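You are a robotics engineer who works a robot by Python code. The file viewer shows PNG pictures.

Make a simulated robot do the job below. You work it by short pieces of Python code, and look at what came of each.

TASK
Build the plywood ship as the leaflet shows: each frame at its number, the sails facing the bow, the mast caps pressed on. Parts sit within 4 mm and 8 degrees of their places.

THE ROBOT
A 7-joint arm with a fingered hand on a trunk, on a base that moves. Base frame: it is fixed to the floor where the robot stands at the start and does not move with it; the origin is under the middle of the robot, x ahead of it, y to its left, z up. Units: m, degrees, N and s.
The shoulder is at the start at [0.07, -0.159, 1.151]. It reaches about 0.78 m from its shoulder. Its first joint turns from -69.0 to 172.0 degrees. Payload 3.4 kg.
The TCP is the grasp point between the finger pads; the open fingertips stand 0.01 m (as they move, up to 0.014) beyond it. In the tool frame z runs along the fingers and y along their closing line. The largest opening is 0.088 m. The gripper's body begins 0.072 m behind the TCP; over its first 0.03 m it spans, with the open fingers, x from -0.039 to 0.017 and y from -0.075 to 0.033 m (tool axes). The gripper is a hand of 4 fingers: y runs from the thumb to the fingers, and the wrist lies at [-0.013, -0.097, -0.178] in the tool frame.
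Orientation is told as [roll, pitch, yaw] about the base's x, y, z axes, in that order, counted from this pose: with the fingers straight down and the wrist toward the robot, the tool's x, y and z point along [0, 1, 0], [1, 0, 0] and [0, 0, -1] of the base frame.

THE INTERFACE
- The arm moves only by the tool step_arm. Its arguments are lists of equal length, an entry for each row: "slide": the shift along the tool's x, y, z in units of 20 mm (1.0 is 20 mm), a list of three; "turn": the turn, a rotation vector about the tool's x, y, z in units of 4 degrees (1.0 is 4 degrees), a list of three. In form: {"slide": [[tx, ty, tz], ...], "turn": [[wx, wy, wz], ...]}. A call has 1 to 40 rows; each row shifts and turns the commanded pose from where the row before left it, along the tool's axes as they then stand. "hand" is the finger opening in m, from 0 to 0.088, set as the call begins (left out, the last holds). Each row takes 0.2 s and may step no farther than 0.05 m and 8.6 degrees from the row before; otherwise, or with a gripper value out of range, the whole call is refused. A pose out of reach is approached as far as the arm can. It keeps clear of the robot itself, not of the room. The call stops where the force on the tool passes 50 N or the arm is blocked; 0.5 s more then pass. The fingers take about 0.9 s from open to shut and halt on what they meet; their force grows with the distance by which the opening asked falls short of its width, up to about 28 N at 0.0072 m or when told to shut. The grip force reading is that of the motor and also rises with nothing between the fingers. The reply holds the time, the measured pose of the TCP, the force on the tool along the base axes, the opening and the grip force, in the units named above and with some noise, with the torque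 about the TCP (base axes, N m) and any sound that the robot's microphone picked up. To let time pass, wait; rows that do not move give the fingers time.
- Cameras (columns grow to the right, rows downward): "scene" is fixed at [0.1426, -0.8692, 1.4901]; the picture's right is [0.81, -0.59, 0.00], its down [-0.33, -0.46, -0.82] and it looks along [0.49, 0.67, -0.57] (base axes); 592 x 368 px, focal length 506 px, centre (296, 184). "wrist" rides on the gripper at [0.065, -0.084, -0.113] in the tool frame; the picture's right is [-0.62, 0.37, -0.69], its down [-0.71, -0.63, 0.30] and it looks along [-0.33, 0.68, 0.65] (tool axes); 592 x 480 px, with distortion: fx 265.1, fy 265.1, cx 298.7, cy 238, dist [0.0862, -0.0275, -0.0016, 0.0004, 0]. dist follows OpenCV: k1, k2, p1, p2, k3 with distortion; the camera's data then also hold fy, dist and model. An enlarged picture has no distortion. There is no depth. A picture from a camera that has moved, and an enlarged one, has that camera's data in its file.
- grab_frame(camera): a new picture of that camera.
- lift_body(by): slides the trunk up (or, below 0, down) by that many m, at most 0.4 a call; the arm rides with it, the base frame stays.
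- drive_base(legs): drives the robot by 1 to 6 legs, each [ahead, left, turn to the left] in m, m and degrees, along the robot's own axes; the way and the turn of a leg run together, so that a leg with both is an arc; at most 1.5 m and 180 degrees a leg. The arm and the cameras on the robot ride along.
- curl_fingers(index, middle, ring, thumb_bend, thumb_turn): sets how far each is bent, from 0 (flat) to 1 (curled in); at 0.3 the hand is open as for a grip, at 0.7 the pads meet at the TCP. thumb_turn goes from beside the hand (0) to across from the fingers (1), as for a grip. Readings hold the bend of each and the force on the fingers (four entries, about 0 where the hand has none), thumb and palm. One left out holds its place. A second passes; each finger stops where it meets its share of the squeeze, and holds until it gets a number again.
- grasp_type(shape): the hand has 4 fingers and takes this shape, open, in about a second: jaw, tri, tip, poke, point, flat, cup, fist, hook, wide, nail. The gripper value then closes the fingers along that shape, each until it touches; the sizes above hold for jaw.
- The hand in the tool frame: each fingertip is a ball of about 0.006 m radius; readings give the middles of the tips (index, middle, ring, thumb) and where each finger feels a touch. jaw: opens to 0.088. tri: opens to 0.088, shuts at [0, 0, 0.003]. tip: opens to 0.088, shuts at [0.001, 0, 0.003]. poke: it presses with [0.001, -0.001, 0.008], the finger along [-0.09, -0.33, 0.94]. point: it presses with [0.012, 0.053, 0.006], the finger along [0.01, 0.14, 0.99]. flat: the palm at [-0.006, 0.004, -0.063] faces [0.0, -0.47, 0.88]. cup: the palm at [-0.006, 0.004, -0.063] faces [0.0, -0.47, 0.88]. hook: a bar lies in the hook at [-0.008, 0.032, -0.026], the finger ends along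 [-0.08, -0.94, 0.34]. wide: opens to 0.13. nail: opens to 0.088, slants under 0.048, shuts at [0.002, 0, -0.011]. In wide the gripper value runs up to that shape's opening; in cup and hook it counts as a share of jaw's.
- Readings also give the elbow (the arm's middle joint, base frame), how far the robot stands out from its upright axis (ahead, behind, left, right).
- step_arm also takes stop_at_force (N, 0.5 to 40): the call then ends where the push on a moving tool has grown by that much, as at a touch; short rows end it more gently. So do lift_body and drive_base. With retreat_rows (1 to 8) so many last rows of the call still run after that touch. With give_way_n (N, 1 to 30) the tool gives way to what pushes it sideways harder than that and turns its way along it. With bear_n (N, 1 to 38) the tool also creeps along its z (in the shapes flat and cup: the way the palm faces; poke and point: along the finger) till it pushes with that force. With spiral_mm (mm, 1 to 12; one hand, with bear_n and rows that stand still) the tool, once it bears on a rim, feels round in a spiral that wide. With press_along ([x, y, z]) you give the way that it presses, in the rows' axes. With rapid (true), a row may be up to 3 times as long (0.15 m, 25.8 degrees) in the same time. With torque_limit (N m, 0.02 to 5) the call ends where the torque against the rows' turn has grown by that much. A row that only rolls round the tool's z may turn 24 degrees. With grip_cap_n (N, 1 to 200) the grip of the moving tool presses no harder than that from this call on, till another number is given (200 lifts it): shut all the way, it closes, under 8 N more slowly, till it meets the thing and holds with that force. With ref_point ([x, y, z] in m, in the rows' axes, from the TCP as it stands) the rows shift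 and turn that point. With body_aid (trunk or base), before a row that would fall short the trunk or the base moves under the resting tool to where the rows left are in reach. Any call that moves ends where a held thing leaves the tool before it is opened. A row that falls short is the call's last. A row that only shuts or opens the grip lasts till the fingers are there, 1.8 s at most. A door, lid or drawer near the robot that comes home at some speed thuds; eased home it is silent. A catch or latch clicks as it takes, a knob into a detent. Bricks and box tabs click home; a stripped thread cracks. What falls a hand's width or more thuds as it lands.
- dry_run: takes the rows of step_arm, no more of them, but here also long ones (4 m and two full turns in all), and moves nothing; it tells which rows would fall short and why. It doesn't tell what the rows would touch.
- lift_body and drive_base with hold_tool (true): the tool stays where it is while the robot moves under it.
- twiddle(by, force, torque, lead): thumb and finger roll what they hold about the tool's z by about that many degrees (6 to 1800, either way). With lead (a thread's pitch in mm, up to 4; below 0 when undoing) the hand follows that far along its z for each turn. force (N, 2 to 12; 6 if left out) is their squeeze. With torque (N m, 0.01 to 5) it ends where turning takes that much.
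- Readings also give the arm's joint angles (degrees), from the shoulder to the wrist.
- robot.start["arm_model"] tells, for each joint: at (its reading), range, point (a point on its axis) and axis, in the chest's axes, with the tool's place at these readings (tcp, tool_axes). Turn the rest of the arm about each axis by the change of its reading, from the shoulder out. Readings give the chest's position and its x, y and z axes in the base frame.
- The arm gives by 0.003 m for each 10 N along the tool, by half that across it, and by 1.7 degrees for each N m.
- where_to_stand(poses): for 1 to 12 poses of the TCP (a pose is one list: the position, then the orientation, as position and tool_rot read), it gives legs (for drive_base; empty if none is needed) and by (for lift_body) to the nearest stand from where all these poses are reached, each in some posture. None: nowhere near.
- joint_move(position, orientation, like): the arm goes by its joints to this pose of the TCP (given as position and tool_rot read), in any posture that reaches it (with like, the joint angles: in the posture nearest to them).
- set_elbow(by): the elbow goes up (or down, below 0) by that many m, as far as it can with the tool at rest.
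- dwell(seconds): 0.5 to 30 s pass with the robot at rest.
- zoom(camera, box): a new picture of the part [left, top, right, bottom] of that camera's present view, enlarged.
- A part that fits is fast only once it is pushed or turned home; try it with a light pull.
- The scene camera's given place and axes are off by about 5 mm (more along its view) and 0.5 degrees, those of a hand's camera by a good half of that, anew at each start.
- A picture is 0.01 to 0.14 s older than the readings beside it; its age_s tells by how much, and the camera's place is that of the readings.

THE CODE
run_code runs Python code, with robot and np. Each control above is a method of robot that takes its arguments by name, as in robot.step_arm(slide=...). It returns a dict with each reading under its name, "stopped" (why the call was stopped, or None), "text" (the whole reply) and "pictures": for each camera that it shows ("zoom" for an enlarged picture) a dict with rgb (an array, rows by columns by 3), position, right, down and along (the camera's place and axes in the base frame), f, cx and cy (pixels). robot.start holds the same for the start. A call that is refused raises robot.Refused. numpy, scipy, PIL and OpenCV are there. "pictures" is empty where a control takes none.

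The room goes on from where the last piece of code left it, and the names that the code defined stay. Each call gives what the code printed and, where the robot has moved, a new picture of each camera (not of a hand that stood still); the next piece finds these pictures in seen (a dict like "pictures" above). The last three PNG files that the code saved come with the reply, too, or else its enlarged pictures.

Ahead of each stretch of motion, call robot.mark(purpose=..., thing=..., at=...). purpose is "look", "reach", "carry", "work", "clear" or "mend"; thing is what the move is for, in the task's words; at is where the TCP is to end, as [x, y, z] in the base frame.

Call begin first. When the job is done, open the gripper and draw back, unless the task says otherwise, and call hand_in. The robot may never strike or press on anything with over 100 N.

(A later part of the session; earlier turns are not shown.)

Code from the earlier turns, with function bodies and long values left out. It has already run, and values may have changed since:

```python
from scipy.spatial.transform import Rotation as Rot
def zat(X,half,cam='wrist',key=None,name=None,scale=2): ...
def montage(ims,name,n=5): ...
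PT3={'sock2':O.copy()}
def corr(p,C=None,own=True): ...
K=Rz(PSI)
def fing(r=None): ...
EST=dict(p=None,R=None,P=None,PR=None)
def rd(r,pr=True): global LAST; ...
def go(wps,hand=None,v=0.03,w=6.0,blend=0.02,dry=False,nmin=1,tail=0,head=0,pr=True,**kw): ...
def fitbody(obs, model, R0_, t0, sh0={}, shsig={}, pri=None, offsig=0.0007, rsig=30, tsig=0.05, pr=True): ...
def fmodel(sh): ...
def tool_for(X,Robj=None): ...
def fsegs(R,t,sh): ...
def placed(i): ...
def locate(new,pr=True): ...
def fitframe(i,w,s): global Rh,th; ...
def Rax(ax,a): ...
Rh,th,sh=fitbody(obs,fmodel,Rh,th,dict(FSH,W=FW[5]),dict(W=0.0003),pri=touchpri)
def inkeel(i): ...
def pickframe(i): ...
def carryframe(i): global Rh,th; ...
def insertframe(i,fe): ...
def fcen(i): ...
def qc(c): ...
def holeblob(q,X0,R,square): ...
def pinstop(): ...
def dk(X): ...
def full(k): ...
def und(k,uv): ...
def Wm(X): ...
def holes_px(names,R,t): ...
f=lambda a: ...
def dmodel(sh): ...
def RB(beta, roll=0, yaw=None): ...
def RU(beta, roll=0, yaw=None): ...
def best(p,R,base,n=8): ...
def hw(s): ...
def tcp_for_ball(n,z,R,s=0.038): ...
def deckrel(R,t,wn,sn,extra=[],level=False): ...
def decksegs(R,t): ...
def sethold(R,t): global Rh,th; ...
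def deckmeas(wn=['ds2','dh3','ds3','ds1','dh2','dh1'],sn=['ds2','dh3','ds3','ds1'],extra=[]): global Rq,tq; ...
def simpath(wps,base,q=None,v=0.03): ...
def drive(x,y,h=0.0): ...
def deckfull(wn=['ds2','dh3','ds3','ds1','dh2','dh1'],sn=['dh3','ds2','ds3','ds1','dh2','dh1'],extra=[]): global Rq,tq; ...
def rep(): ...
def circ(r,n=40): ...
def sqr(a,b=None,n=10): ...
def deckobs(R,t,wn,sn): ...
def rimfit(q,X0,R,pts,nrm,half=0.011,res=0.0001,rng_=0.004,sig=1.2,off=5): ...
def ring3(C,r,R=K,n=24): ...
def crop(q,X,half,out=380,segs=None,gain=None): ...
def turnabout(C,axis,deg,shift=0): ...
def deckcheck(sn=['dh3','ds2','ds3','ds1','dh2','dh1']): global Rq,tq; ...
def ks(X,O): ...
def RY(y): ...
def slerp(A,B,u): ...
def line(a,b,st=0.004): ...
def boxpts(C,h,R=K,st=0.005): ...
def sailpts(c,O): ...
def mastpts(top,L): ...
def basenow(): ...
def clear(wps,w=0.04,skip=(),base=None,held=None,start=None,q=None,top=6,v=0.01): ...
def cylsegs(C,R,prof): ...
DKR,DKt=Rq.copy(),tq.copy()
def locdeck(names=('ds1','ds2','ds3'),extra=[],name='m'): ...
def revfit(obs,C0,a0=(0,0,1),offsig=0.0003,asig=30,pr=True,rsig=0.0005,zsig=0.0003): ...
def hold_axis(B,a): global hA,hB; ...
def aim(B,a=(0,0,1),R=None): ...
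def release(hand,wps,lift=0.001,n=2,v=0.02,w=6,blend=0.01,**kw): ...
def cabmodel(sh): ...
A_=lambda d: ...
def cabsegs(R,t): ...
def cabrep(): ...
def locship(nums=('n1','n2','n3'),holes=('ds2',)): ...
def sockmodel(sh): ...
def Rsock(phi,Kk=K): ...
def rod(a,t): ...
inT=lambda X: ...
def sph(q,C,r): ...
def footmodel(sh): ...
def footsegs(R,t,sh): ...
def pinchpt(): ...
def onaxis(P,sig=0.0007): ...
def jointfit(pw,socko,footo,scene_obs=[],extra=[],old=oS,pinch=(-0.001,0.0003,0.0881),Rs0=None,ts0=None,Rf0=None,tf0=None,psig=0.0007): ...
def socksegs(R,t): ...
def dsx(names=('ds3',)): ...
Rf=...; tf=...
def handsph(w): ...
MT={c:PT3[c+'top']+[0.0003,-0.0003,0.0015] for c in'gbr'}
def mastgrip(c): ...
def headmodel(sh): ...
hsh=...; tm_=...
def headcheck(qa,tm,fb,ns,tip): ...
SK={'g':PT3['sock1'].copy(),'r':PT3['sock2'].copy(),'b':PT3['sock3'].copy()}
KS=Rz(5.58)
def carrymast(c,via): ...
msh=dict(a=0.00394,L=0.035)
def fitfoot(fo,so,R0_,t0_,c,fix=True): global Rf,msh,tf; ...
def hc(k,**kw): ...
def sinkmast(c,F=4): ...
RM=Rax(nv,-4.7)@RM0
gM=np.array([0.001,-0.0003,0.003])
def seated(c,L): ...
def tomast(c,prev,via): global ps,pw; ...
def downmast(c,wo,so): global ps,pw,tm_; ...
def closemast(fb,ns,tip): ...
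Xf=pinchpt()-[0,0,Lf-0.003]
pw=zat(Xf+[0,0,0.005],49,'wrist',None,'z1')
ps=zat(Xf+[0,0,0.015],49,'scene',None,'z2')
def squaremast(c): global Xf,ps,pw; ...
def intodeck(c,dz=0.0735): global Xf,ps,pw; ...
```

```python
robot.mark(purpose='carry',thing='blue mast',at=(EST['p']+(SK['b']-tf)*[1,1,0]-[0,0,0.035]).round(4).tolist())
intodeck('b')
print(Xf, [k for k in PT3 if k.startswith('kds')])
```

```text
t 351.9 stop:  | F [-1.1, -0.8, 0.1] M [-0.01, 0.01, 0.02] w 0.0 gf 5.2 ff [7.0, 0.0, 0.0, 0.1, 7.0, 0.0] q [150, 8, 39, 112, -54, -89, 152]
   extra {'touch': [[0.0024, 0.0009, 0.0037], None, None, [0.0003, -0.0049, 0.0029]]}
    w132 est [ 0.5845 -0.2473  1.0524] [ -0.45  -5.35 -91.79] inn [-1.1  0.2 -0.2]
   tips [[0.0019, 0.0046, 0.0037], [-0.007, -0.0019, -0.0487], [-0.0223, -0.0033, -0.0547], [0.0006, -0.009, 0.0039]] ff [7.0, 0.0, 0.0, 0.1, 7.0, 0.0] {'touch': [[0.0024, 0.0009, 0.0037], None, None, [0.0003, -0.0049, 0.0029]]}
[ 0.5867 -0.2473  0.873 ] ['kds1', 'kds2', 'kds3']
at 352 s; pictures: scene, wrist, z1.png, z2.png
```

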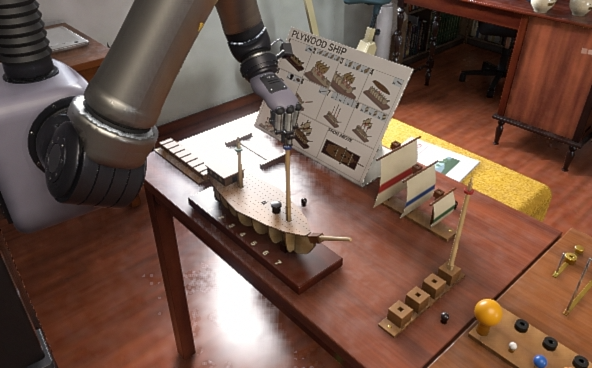

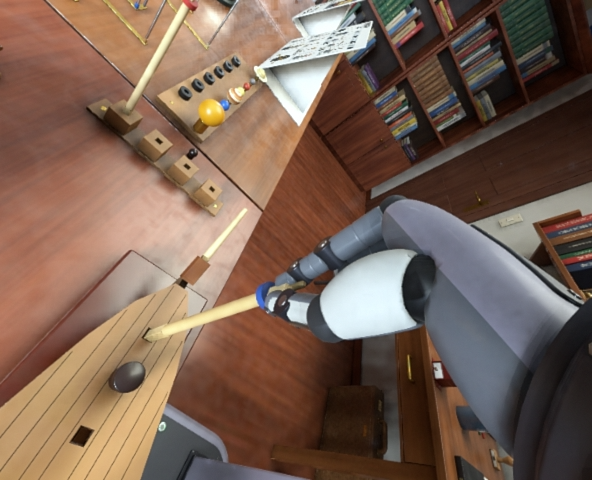

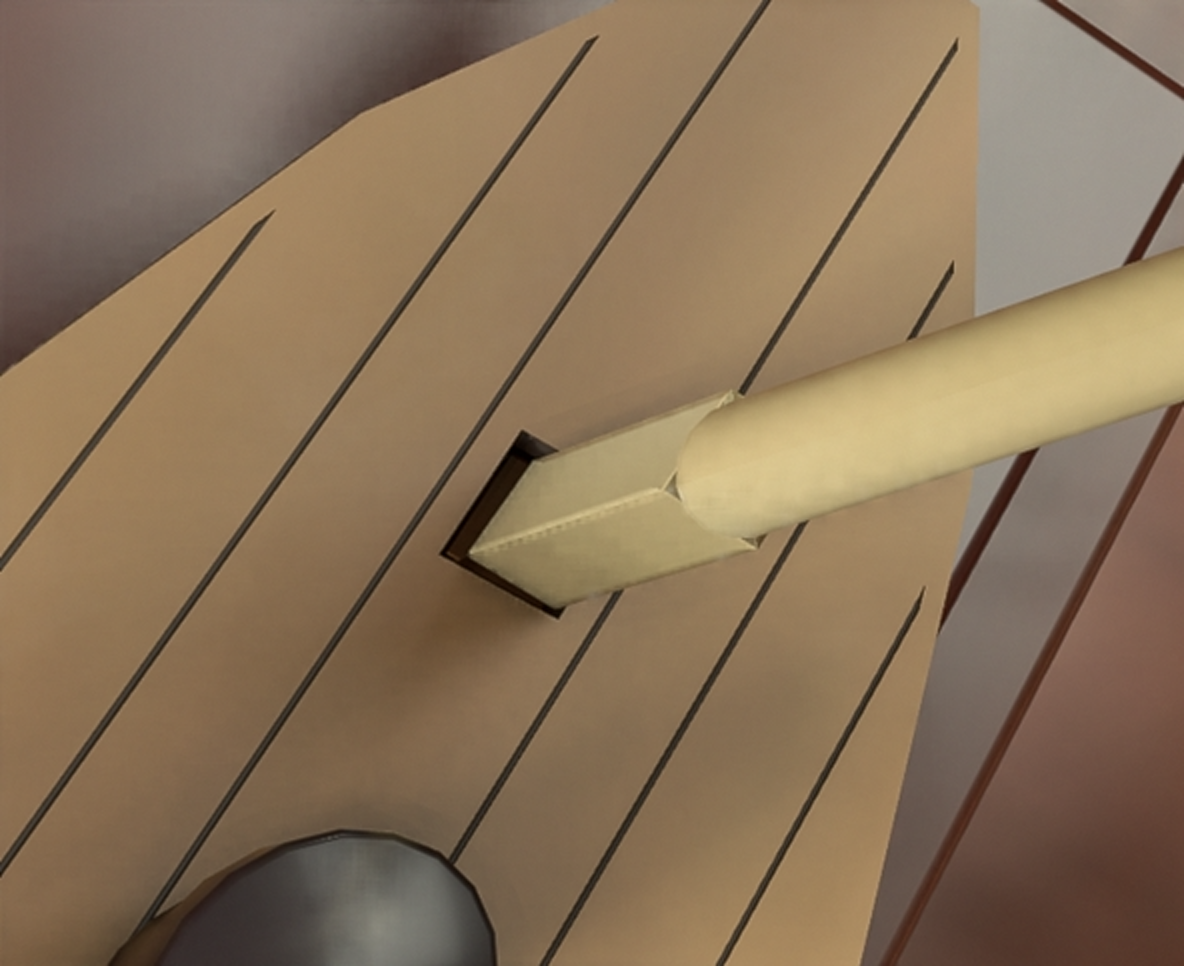

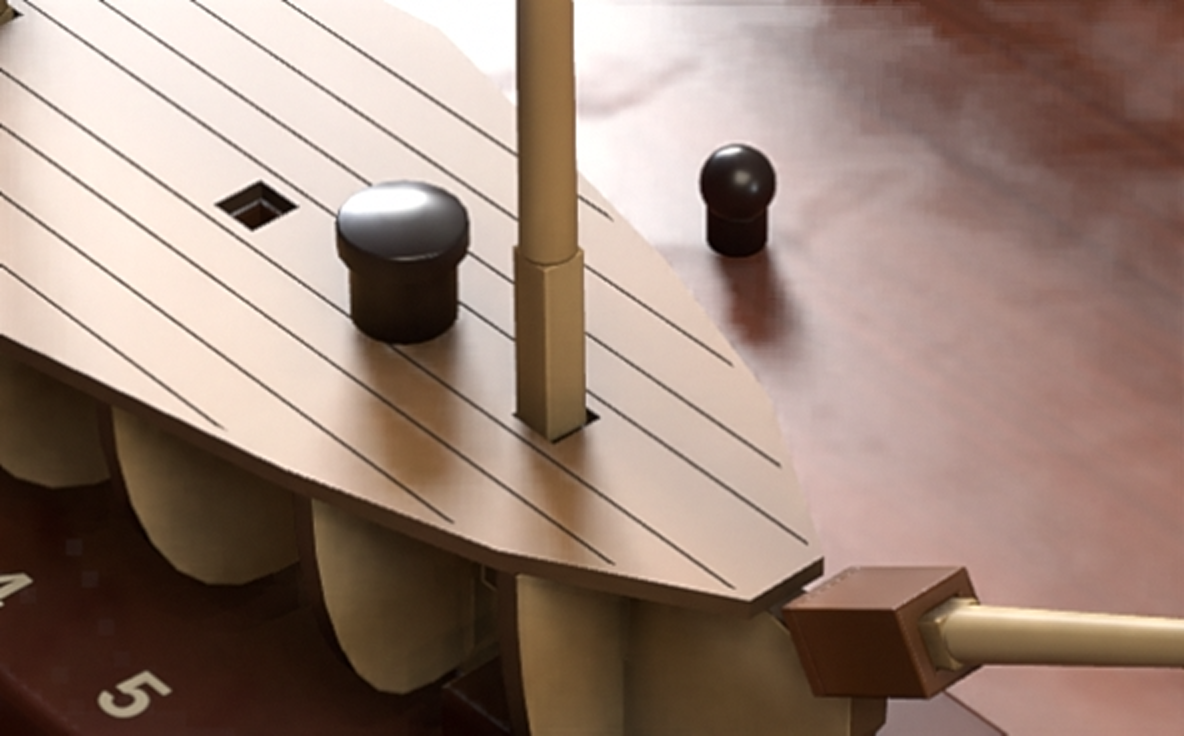

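```python
locdeck(('ds2',),extra=hc('ds3',fb=(523,430),fs=(441,553),ns=(559,617)),name=None)
fitfoot(dict(Tfs=(665,488),Bfs=(470,553),Tfb=(734,391),Bfb=(537,461),Tns=(757,546),Bns=(566,605)),dict(Tnb=(546,268),Tns=(514,248),Tfb=(585,249)),KS,Xf,'b')
```

```text
ds2 [ 1.3 -1. ] 6.7; 
locate d [-1.06  0.74 -0.19] rot [0.05 0.07 0.03] res [0.4 0.2 0.2 0.3]
fit t [ 586.34 -247.02  873.47] sd [0.13 0.15 0.36] drot [-0.81 -0.45 -1.35] sd [0.17 0.17 0.78] off [ 0.2 -0.   0.1] {'a': np.float64(3.93), 'L': np.float64(34.63)} rms 0.82 max 2.4
foot vs socket [-0.48  0.39  3.17] rot [-0.85 -0.37 -1.35] pinch vs socket [ -2.6   2.9 178.4] LP 175.3
in hand th [  4.6 -16.2 178. ] rv [-175.31    9.17    1.87]
at 352 s; pictures: 1062_zoom.png
```

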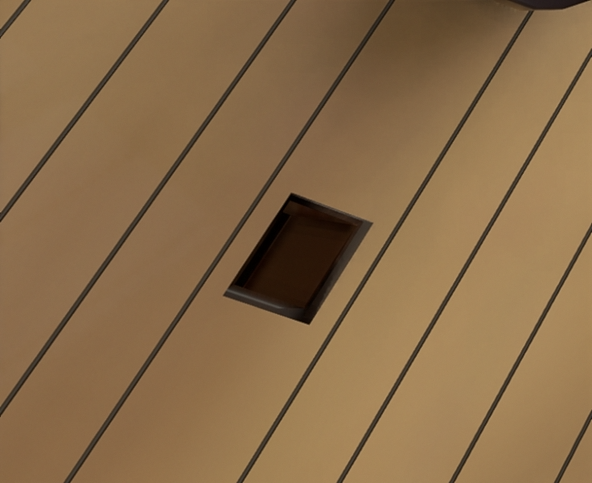

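```python
sinkmast('b',3.5)
pw=zat(SK['b']+[0,0,0.012],49,'wrist',None,'z1'); ps=zat(SK['b']+[0,0,0.012],49,'scene',None,'z2')
```

```text
t 355.7 stop: stopped in row 17: the force on the tool changed by as much as was asked; the commanded po | F [-0.3, -0.1, 1.2] M [0.0, 0.02, 0.02] w 0.0 gf 5.9 ff [7.4, 0.1, 0.1, 0.0, 7.6, 0.1] q [146, 7, 37, 114, -56, -84, 156]
   extra {'touch': [[0.0019, 0.001, 0.0037], None, None, [0.0018, -0.0046, 0.0025]]}
    w133 est [ 0.5853 -0.2496  1.0204] [ -0.53  -5.31 -91.72] inn [ 0.2 -0.7  0. ]
   tips [[0.002, 0.0054, 0.004], [-0.007, -0.0019, -0.0487], [-0.0223, -0.0033, -0.0547], [0.0006, -0.009, 0.0039]] ff [7.4, 0.1, 0.1, 0.0, 7.6, 0.1] {'touch': [[0.0019, 0.001, 0.0037], None, None, [0.0018, -0.0046, 0.0025]]}
depth in socket 28.6
at 356 s; pictures: scene, wrist, z1.png, z2.png
```

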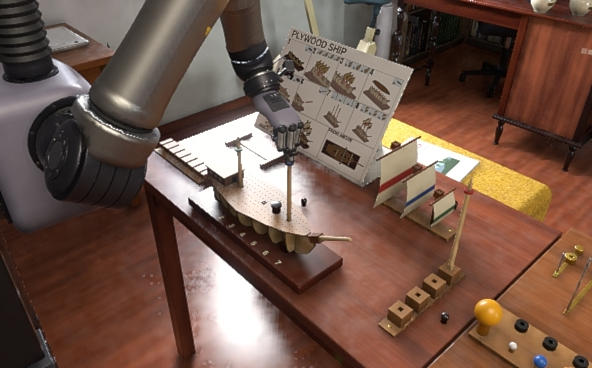

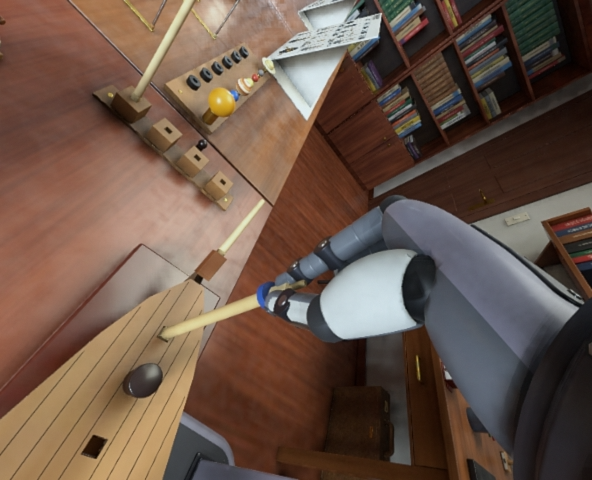

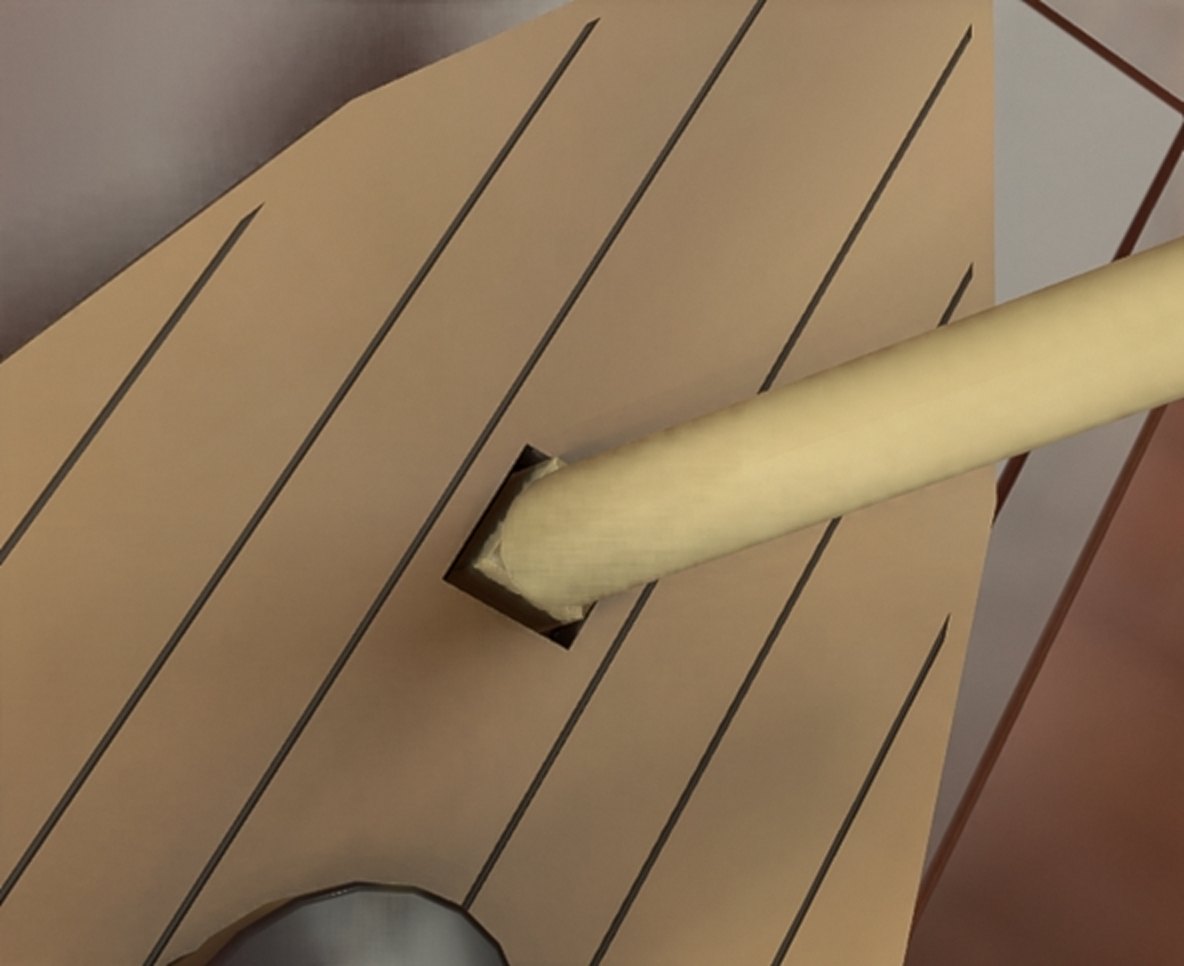

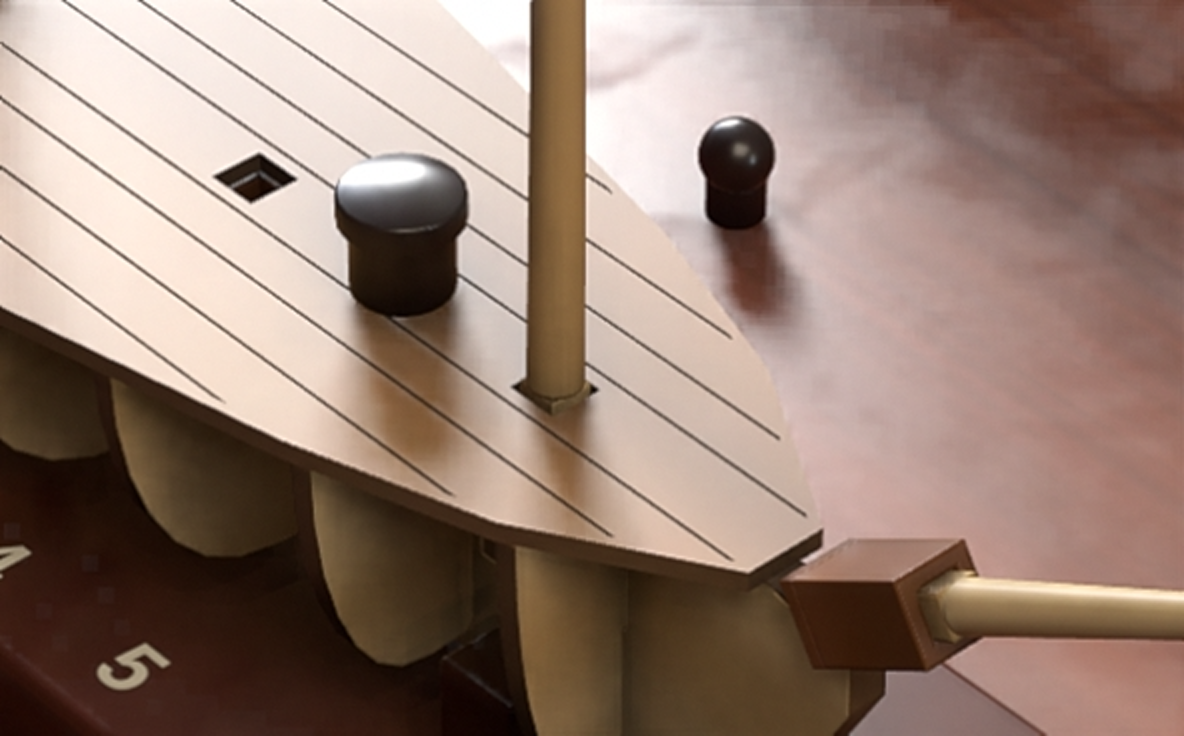

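```python
seated('b',0.9811-0.787)
p0=EST['p'].copy(); Hc=MT['r']-[0,0,0.0266]; pre=Hc+[0,0,0.048]-RM@gM
wps=[(p0+[0,0,0.036],EST['R'])]+[(np.array(v_),RM) for v_ in [(0.62,-0.29,1.075),(0.76,-0.44,1.07)]]+[(pre+[0,0.004,0.012],RM),(pre,RM),(pre-[0,0,0.04],RM),(pre+[0,0,0.03],RM)]
clear(wps,0.022,skip=['table'])
```

```text
[ 0.5869 -0.2474  1.0358]
ik err 0.0 margin 14 q [131.  12.   4.  58. -55. -71.  95.] | shipb 5 (thumb 0.00), rmast 8 (thumb 0.82), shipg 122 (thumbb 0.00), capstan 122 (thumb 0.00), hull 129 (thumb 0.00), bowsprit 143 (ind 0.00)
at 356 s; pictures: none, as the robot has not moved
```

```python
tomast('r','b',[(0.62,-0.29,1.075),(0.76,-0.44,1.07)])
```

```text
ik err 0.0 margin 14 q [128.  14.   7.  61. -59. -69. 100.] | shipb 5 (thumb 0.00), rmast 21 (thumb 0.97), shipg 122 (thumbb 0.00), capstan 122 (thumb 0.00), hull 129 (thumb 0.00), bowsprit 143 (ind 0.00)
t 358.7 stop:  | F [-0.4, -0.8, -0.7] M [0.01, -0.01, -0.01] w 0.0228 gf 0.1 ff [0.1, 0.0, 0.1, 0.0, 0.0, 0.1] q [150, 8, 38, 112, -54, -88, 151]
    w134 est [ 0.5856 -0.2494  1.0559] [ -0.55  -5.3  -91.69] inn [ 1.2  0.8 -1. ]
t 362.1 stop:  | F [-0.3, 0.2, -0.2] M [-0.01, 0.0, -0.01] w 0.0228 gf 0.0 ff [0.1, 0.0, 0.0, 0.1, 0.0, 0.0] q [126, 22, 22, 61, -75, -77, 104]
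    w135 est [ 0.793  -0.4841  1.0454] [ -0.03  -4.83 -84.45] inn [ 1.1  0.9 -1.1]
   tips [[-0.0002, 0.0162, 0.0028], [-0.0069, -0.0029, -0.0389], [-0.0205, -0.0057, -0.047], [0.0002, -0.0187, 0.0015]] ff [0.1, 0.0, 0.0, 0.1, 0.0, 0.0] {}
at 362 s; pictures: scene, wrist, z1.png, z2.png, z3.png
```

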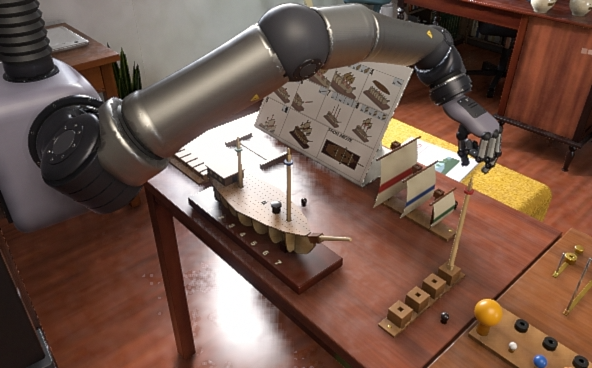

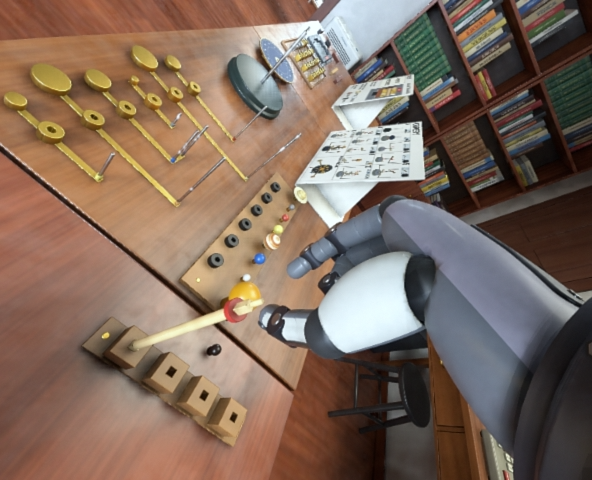

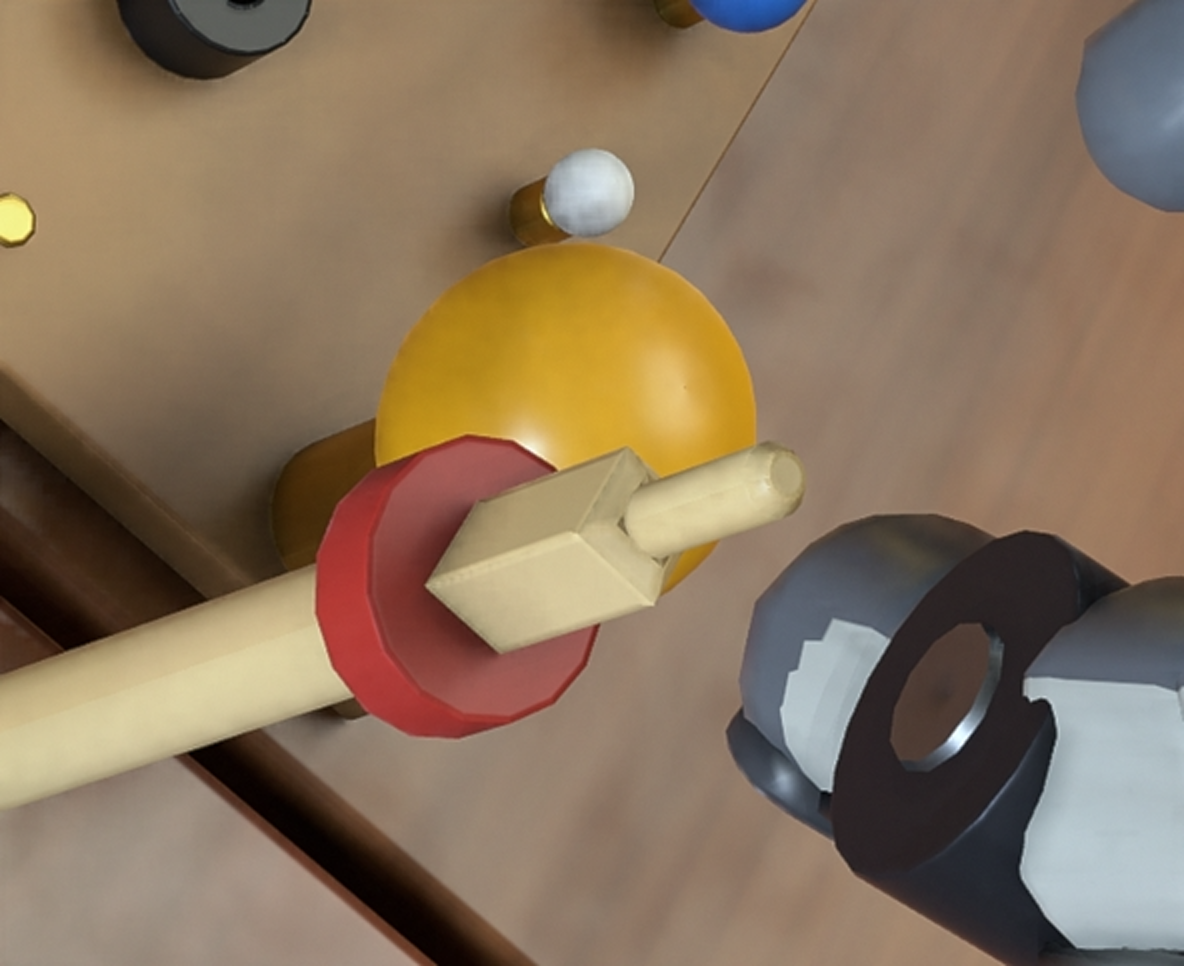

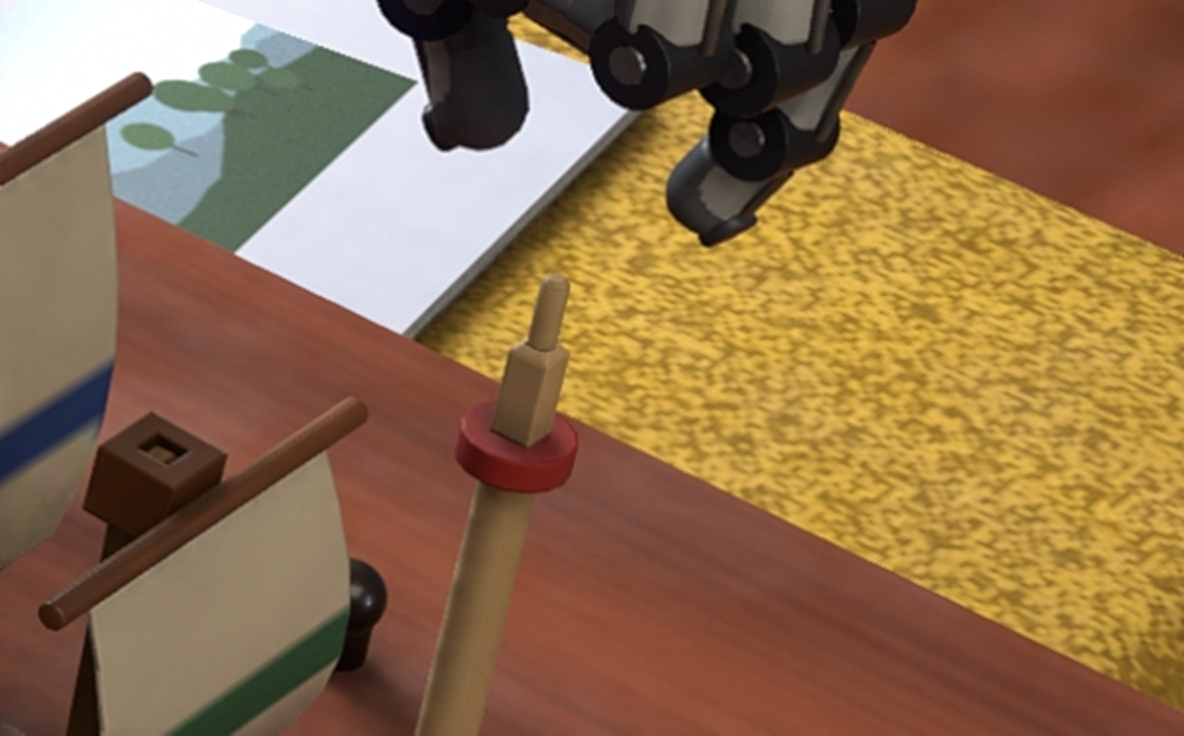

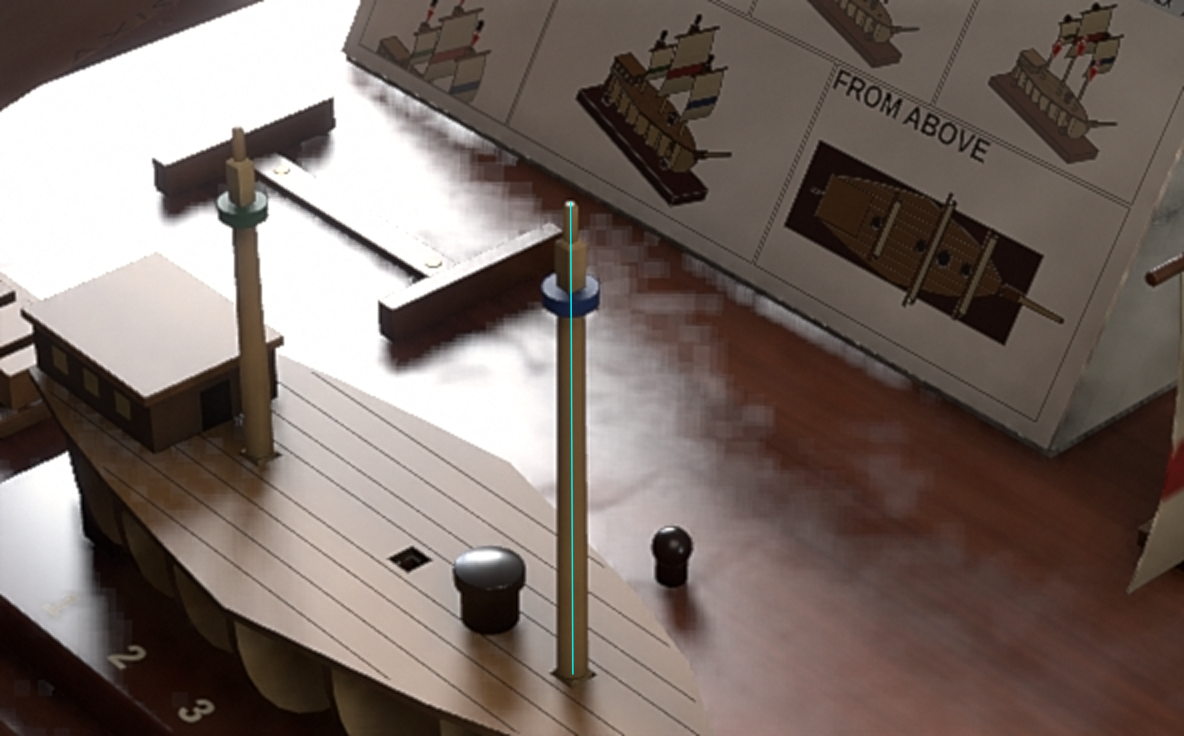

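```python
downmast('r',dict(Bfs=(426,585),Bfb=(476,502),Bns=(499,654),Tfs=(574,533),Tfb=(626,447),Tns=(655,604),tip=(783,474)),dict(Bnb=(528,446),Bns=(491,430),Bfb=(551,431),Tnb=(547,368),Tns=(509,352),Tfb=(568,353),tip=(556,278)))
```

```text
fit t [ 791.98 -484.55  995.53] sd [0.16 0.25 0.37] drot [ 0.11 -0.01  0.47] sd [0.31 0.29 0.86] off [ 0.5 -0.3  0.3] {'a': np.float64(2.96), 'L': np.float64(13.62), 'H': np.float64(25.77)} rms 0.57 max 1.2
t 363.8 stop:  | F [0.2, -1.0, -0.1] M [-0.01, -0.03, 0.02] w 0.0228 gf 0.2 ff [0.0, 0.0, 0.1, 0.1, 0.1, 0.0] q [123, 23, 22, 64, -78, -74, 108]
    w136 est [ 0.7905 -0.4851  1.0079] [ -0.    -4.81 -84.4 ] inn [-1.2 -0.9  3.3]
   tips [[-0.0002, 0.0162, 0.0028], [-0.0069, -0.0029, -0.0389], [-0.0205, -0.0057, -0.047], [0.0002, -0.0187, 0.0015]] ff [0.0, 0.0, 0.1, 0.1, 0.1, 0.0] {}
at 364 s; pictures: scene, wrist, z1.png
```

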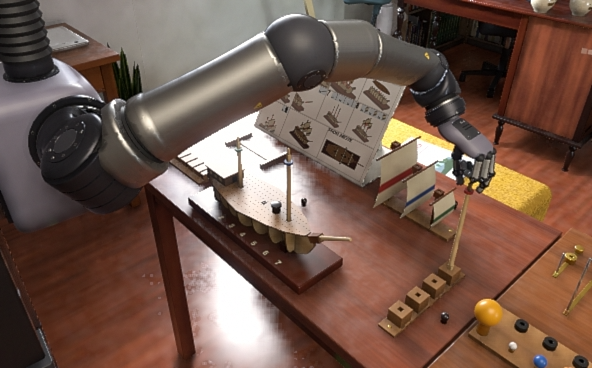

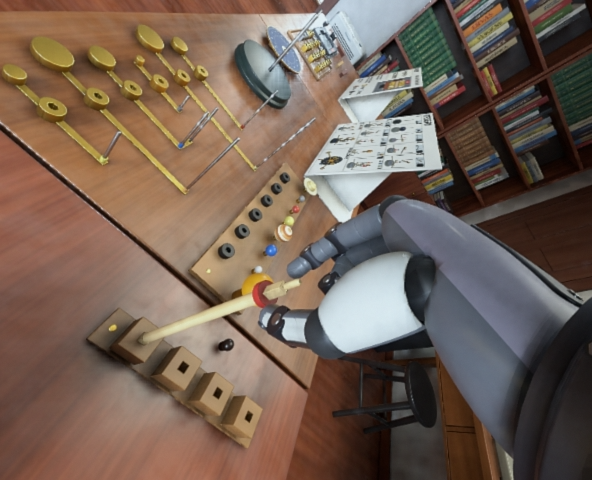

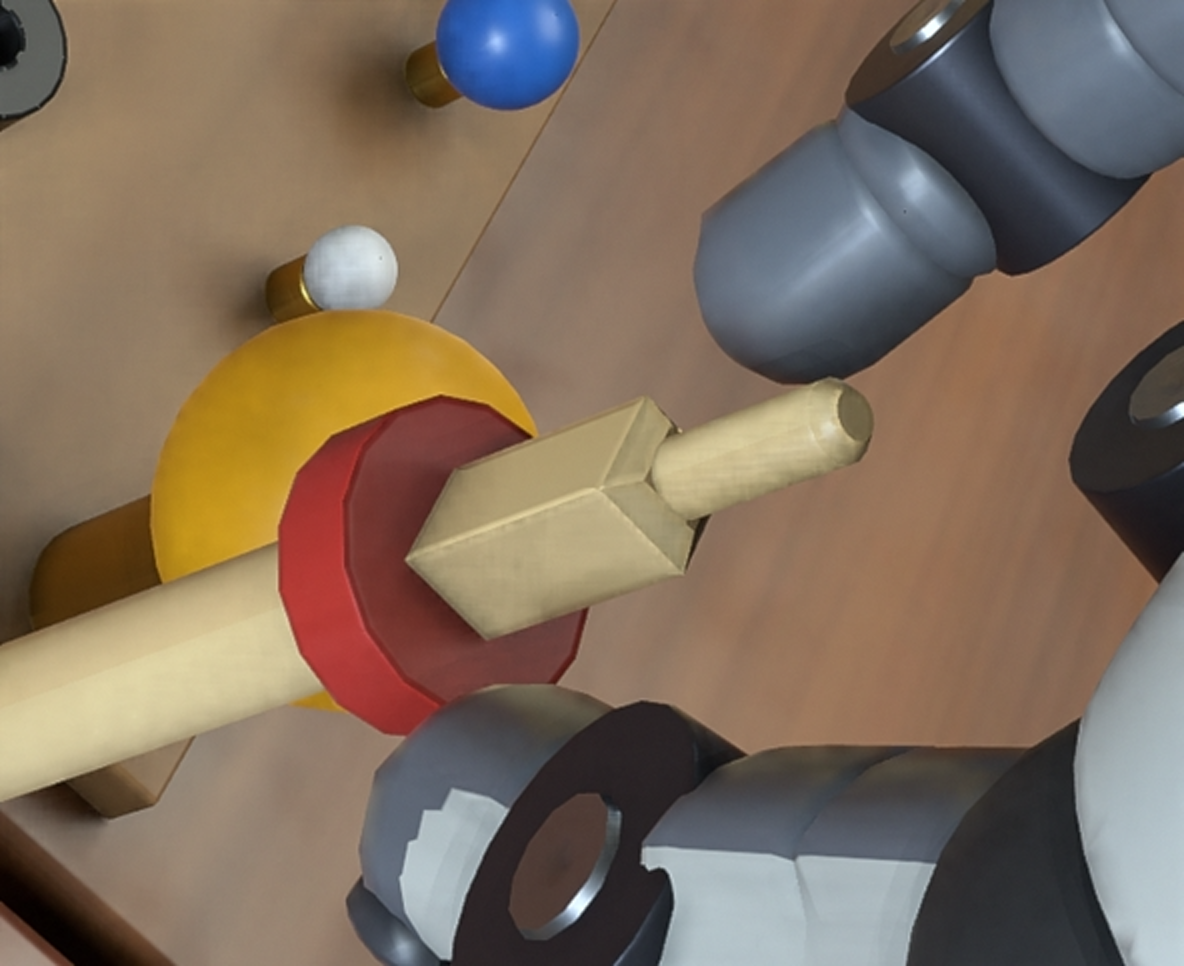

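```python
headcheck(corr(pw),tm_,(458,469),(487,640),(853,415))
oH=[(corr(pw),False,A_(dict(Bfs=(406,560),Bfb=(458,469),Bns=(487,640),Tfs=(603,487),Tfb=(645,396),Tns=(686,573),tip=(853,415))))]
R_,t_,_=fitbody(oH,headmodel,K,tm_,hsh,dict(a=0.00003,L=0.00005,H=0.00005),offsig=0.0007,pri=lambda R,t,sh:[R[0,2]/0.005,R[1,2]/0.005])
print(inT(t_+[0,0,0.008]))
```

```text
head in tool [ 4.17 -1.81  4.51] tilt [ 0.3  0.2 25.8]
fit t [ 793.9  -484.33  994.34] sd [0.38 0.68 0.78] drot [ 0.13  0.05 -0.18] sd [0.26 0.22 0.89] off [ 0. -0.  0.] {'a': np.float64(2.99), 'L': np.float64(13.67), 'H': np.float64(25.83)} rms 0.56 max 1.0
[ 3.5 -0.9  5.5]
at 364 s; pictures: none, as the robot has not moved
```

```python
d=EST['R']@(np.array([0.0037,-0.0012,0.0048])-gM)
go([(EST['p']+d,None)],hand=0.0,grip_cap_n=6,tail=3); fing(); pinstop()
pw=zat(tm_+[0,0,0.005],49,'wrist',None,'z1'); ps=zat(tm_+[0,0,0.005],49,'scene',None,'z2')
```

```text
t 365.2 stop:  | F [-0.6, -0.4, 0.4] M [-0.02, -0.01, 0.02] w 0.0 gf 5.9 ff [7.2, 0.0, 0.1, 0.1, 7.3, 0.0] q [123, 23, 22, 63, -78, -74, 108]
   extra {'mean force': [-0.26, -0.04, 0.3], 'touch': [[0.0004, -0.0013, 0.0031], None, None, [0.0003, -0.0058, 0.0028]]}
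    w137 est [ 0.7926 -0.4842  1.0066] [  0.01  -4.85 -84.45] inn [-1.7 -0.5  1.9]
   tips [[0.0009, 0.0025, 0.0027], [-0.0065, -0.0029, -0.0419], [-0.0211, -0.0055, -0.0486], [0.0003, -0.0114, 0.0022]] ff [7.2, 0.0, 0.1, 0.1, 7.3, 0.0] {'touch': [[0.0004, -0.0013, 0.0031], None, None, [0.0003, -0.0058, 0.0028]]}
at 365 s; pictures: scene, wrist, z1.png, z2.png
```

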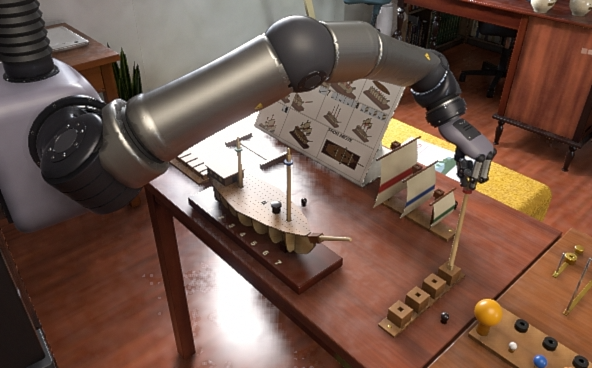

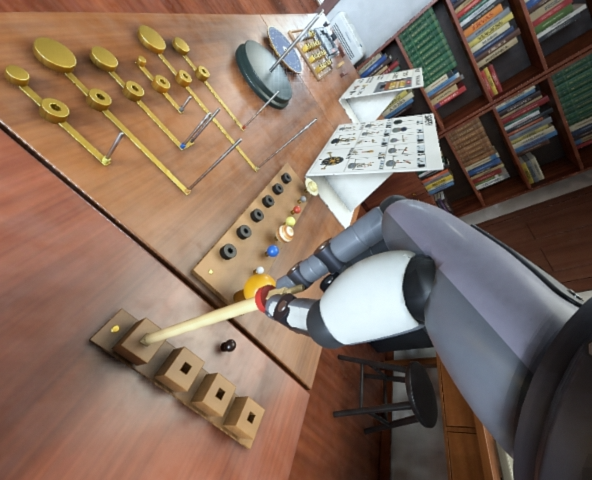

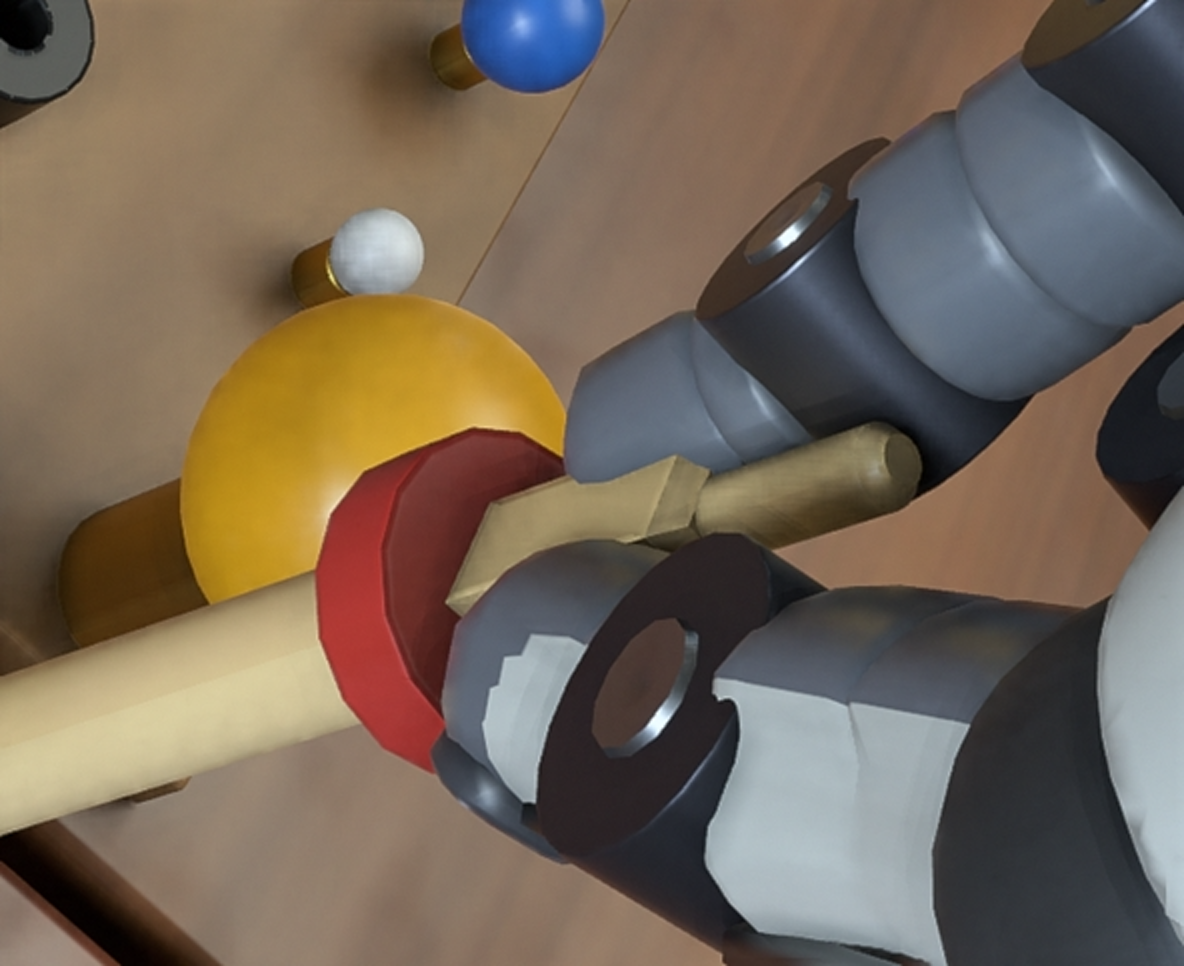

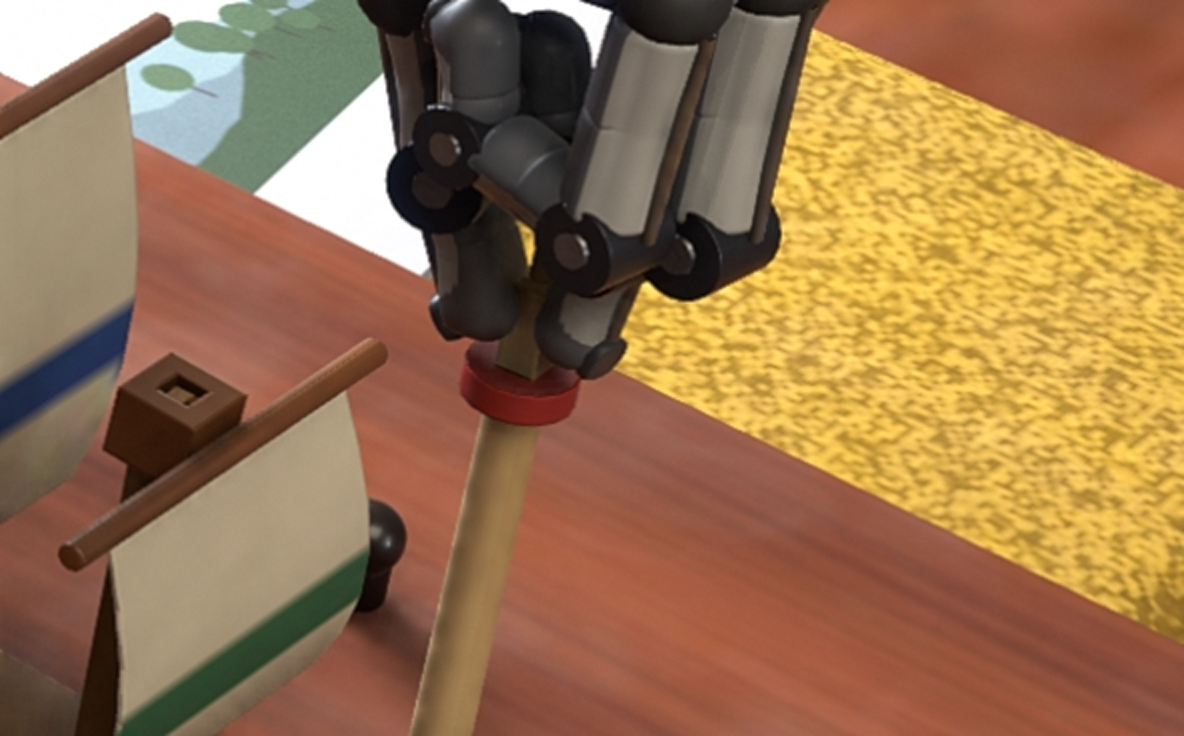

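```python
p0=EST['p'].copy(); R=EST['R'].copy(); Lf=p0[2]-0.787
via=[(0.76,-0.43,0.875),(0.675,-0.24,0.90),(0.635,-0.168,0.903)]
ph=SK['r']*[1,1,0]+[0,0,DKt[2]+0.014+Lf]
wps=[(p0+[0,0,0.005],R),(p0+[0,0,0.05],R)]+[(np.array([x,y,z+Lf]),RM) for x,y,z in via]+[(ph+[0,0,0.012],RM),(ph,RM),(ph-[0,0,0.047],RM),(ph+[0,0,0.0],RM)]
clear(wps,0.006,held=line([0,0,0],[0,0,Lf]),skip=['table','rmast'],top=10)
print(ph)
```

```text
ik err 0.0 margin 15 q [155.  -1.  47. 103. -46. -93. 144.] | holder 1 (held 0.02), hull 2 (held 0.83), capstan 11 (held 0.80), board 51 (held 0.88), shipb 54 (held 0.82), shipg 76 (held 0.88), bowsprit 104 (held 0.48), gsail 111 (held 0.25), cabin 112 (held 0.88), bsail 117 (held 0.37)
[ 0.5796 -0.1717  1.1078]
at 365 s; pictures: none, as the robot has not moved
```

```python
Lf=carrymast('r',via)
T=np.array(LAST['fingertips']); PINM=(T[0]+T[3])/2; LP=0.2170; print(PINM)
Xf=Wm(PINM)-[0,0,LP]
pw=zat(Xf+[0,0,0.0],49,'wrist',None,'z1'); ps=zat(Xf+[0,0,0.008],49,'scene',None,'z2')
```

```text
relief [-0.0008 -0.0046 -0.    ]
ik err 0.0 margin 14 q [156.  -0.  46. 104. -46. -93. 144.] | holder 1 (held 0.00), capstan 7 (held 0.96), hull 15 (held 0.98), shipb 50 (held 0.96), shipg 83 (held 0.98), board 85 (held 0.98)
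t 370.5 stop:  | F [0.7, 0.1, -0.2] M [-0.01, -0.01, 0.0] w 0.0 gf 6.2 ff [6.6, 0.1, 0.0, 0.0, 6.5, 0.0] q [154, 2, 48, 105, -48, -95, 146]
   extra {'touch': [[0.0032, -0.0004, 0.0037], None, None, [0.0007, -0.0056, 0.0036]]}
    w138 est [ 0.5781 -0.1775  1.1085] [ -0.05  -4.67 -84.04] inn [-2.3 -2.5  0.6]
   tips [[0.0025, 0.0035, 0.0025], [-0.0072, -0.0022, -0.049], [-0.0214, -0.0027, -0.0561], [0.0003, -0.0102, 0.0034]] ff [6.6, 0.1, 0.0, 0.0, 6.5, 0.0] {'touch': [[0.0032, -0.0004, 0.0037], None, None, [0.0007, -0.0056, 0.0036]]}
[ 0.0014 -0.0034  0.0029]
at 370 s; pictures: scene, wrist, z1.png, z2.png
```

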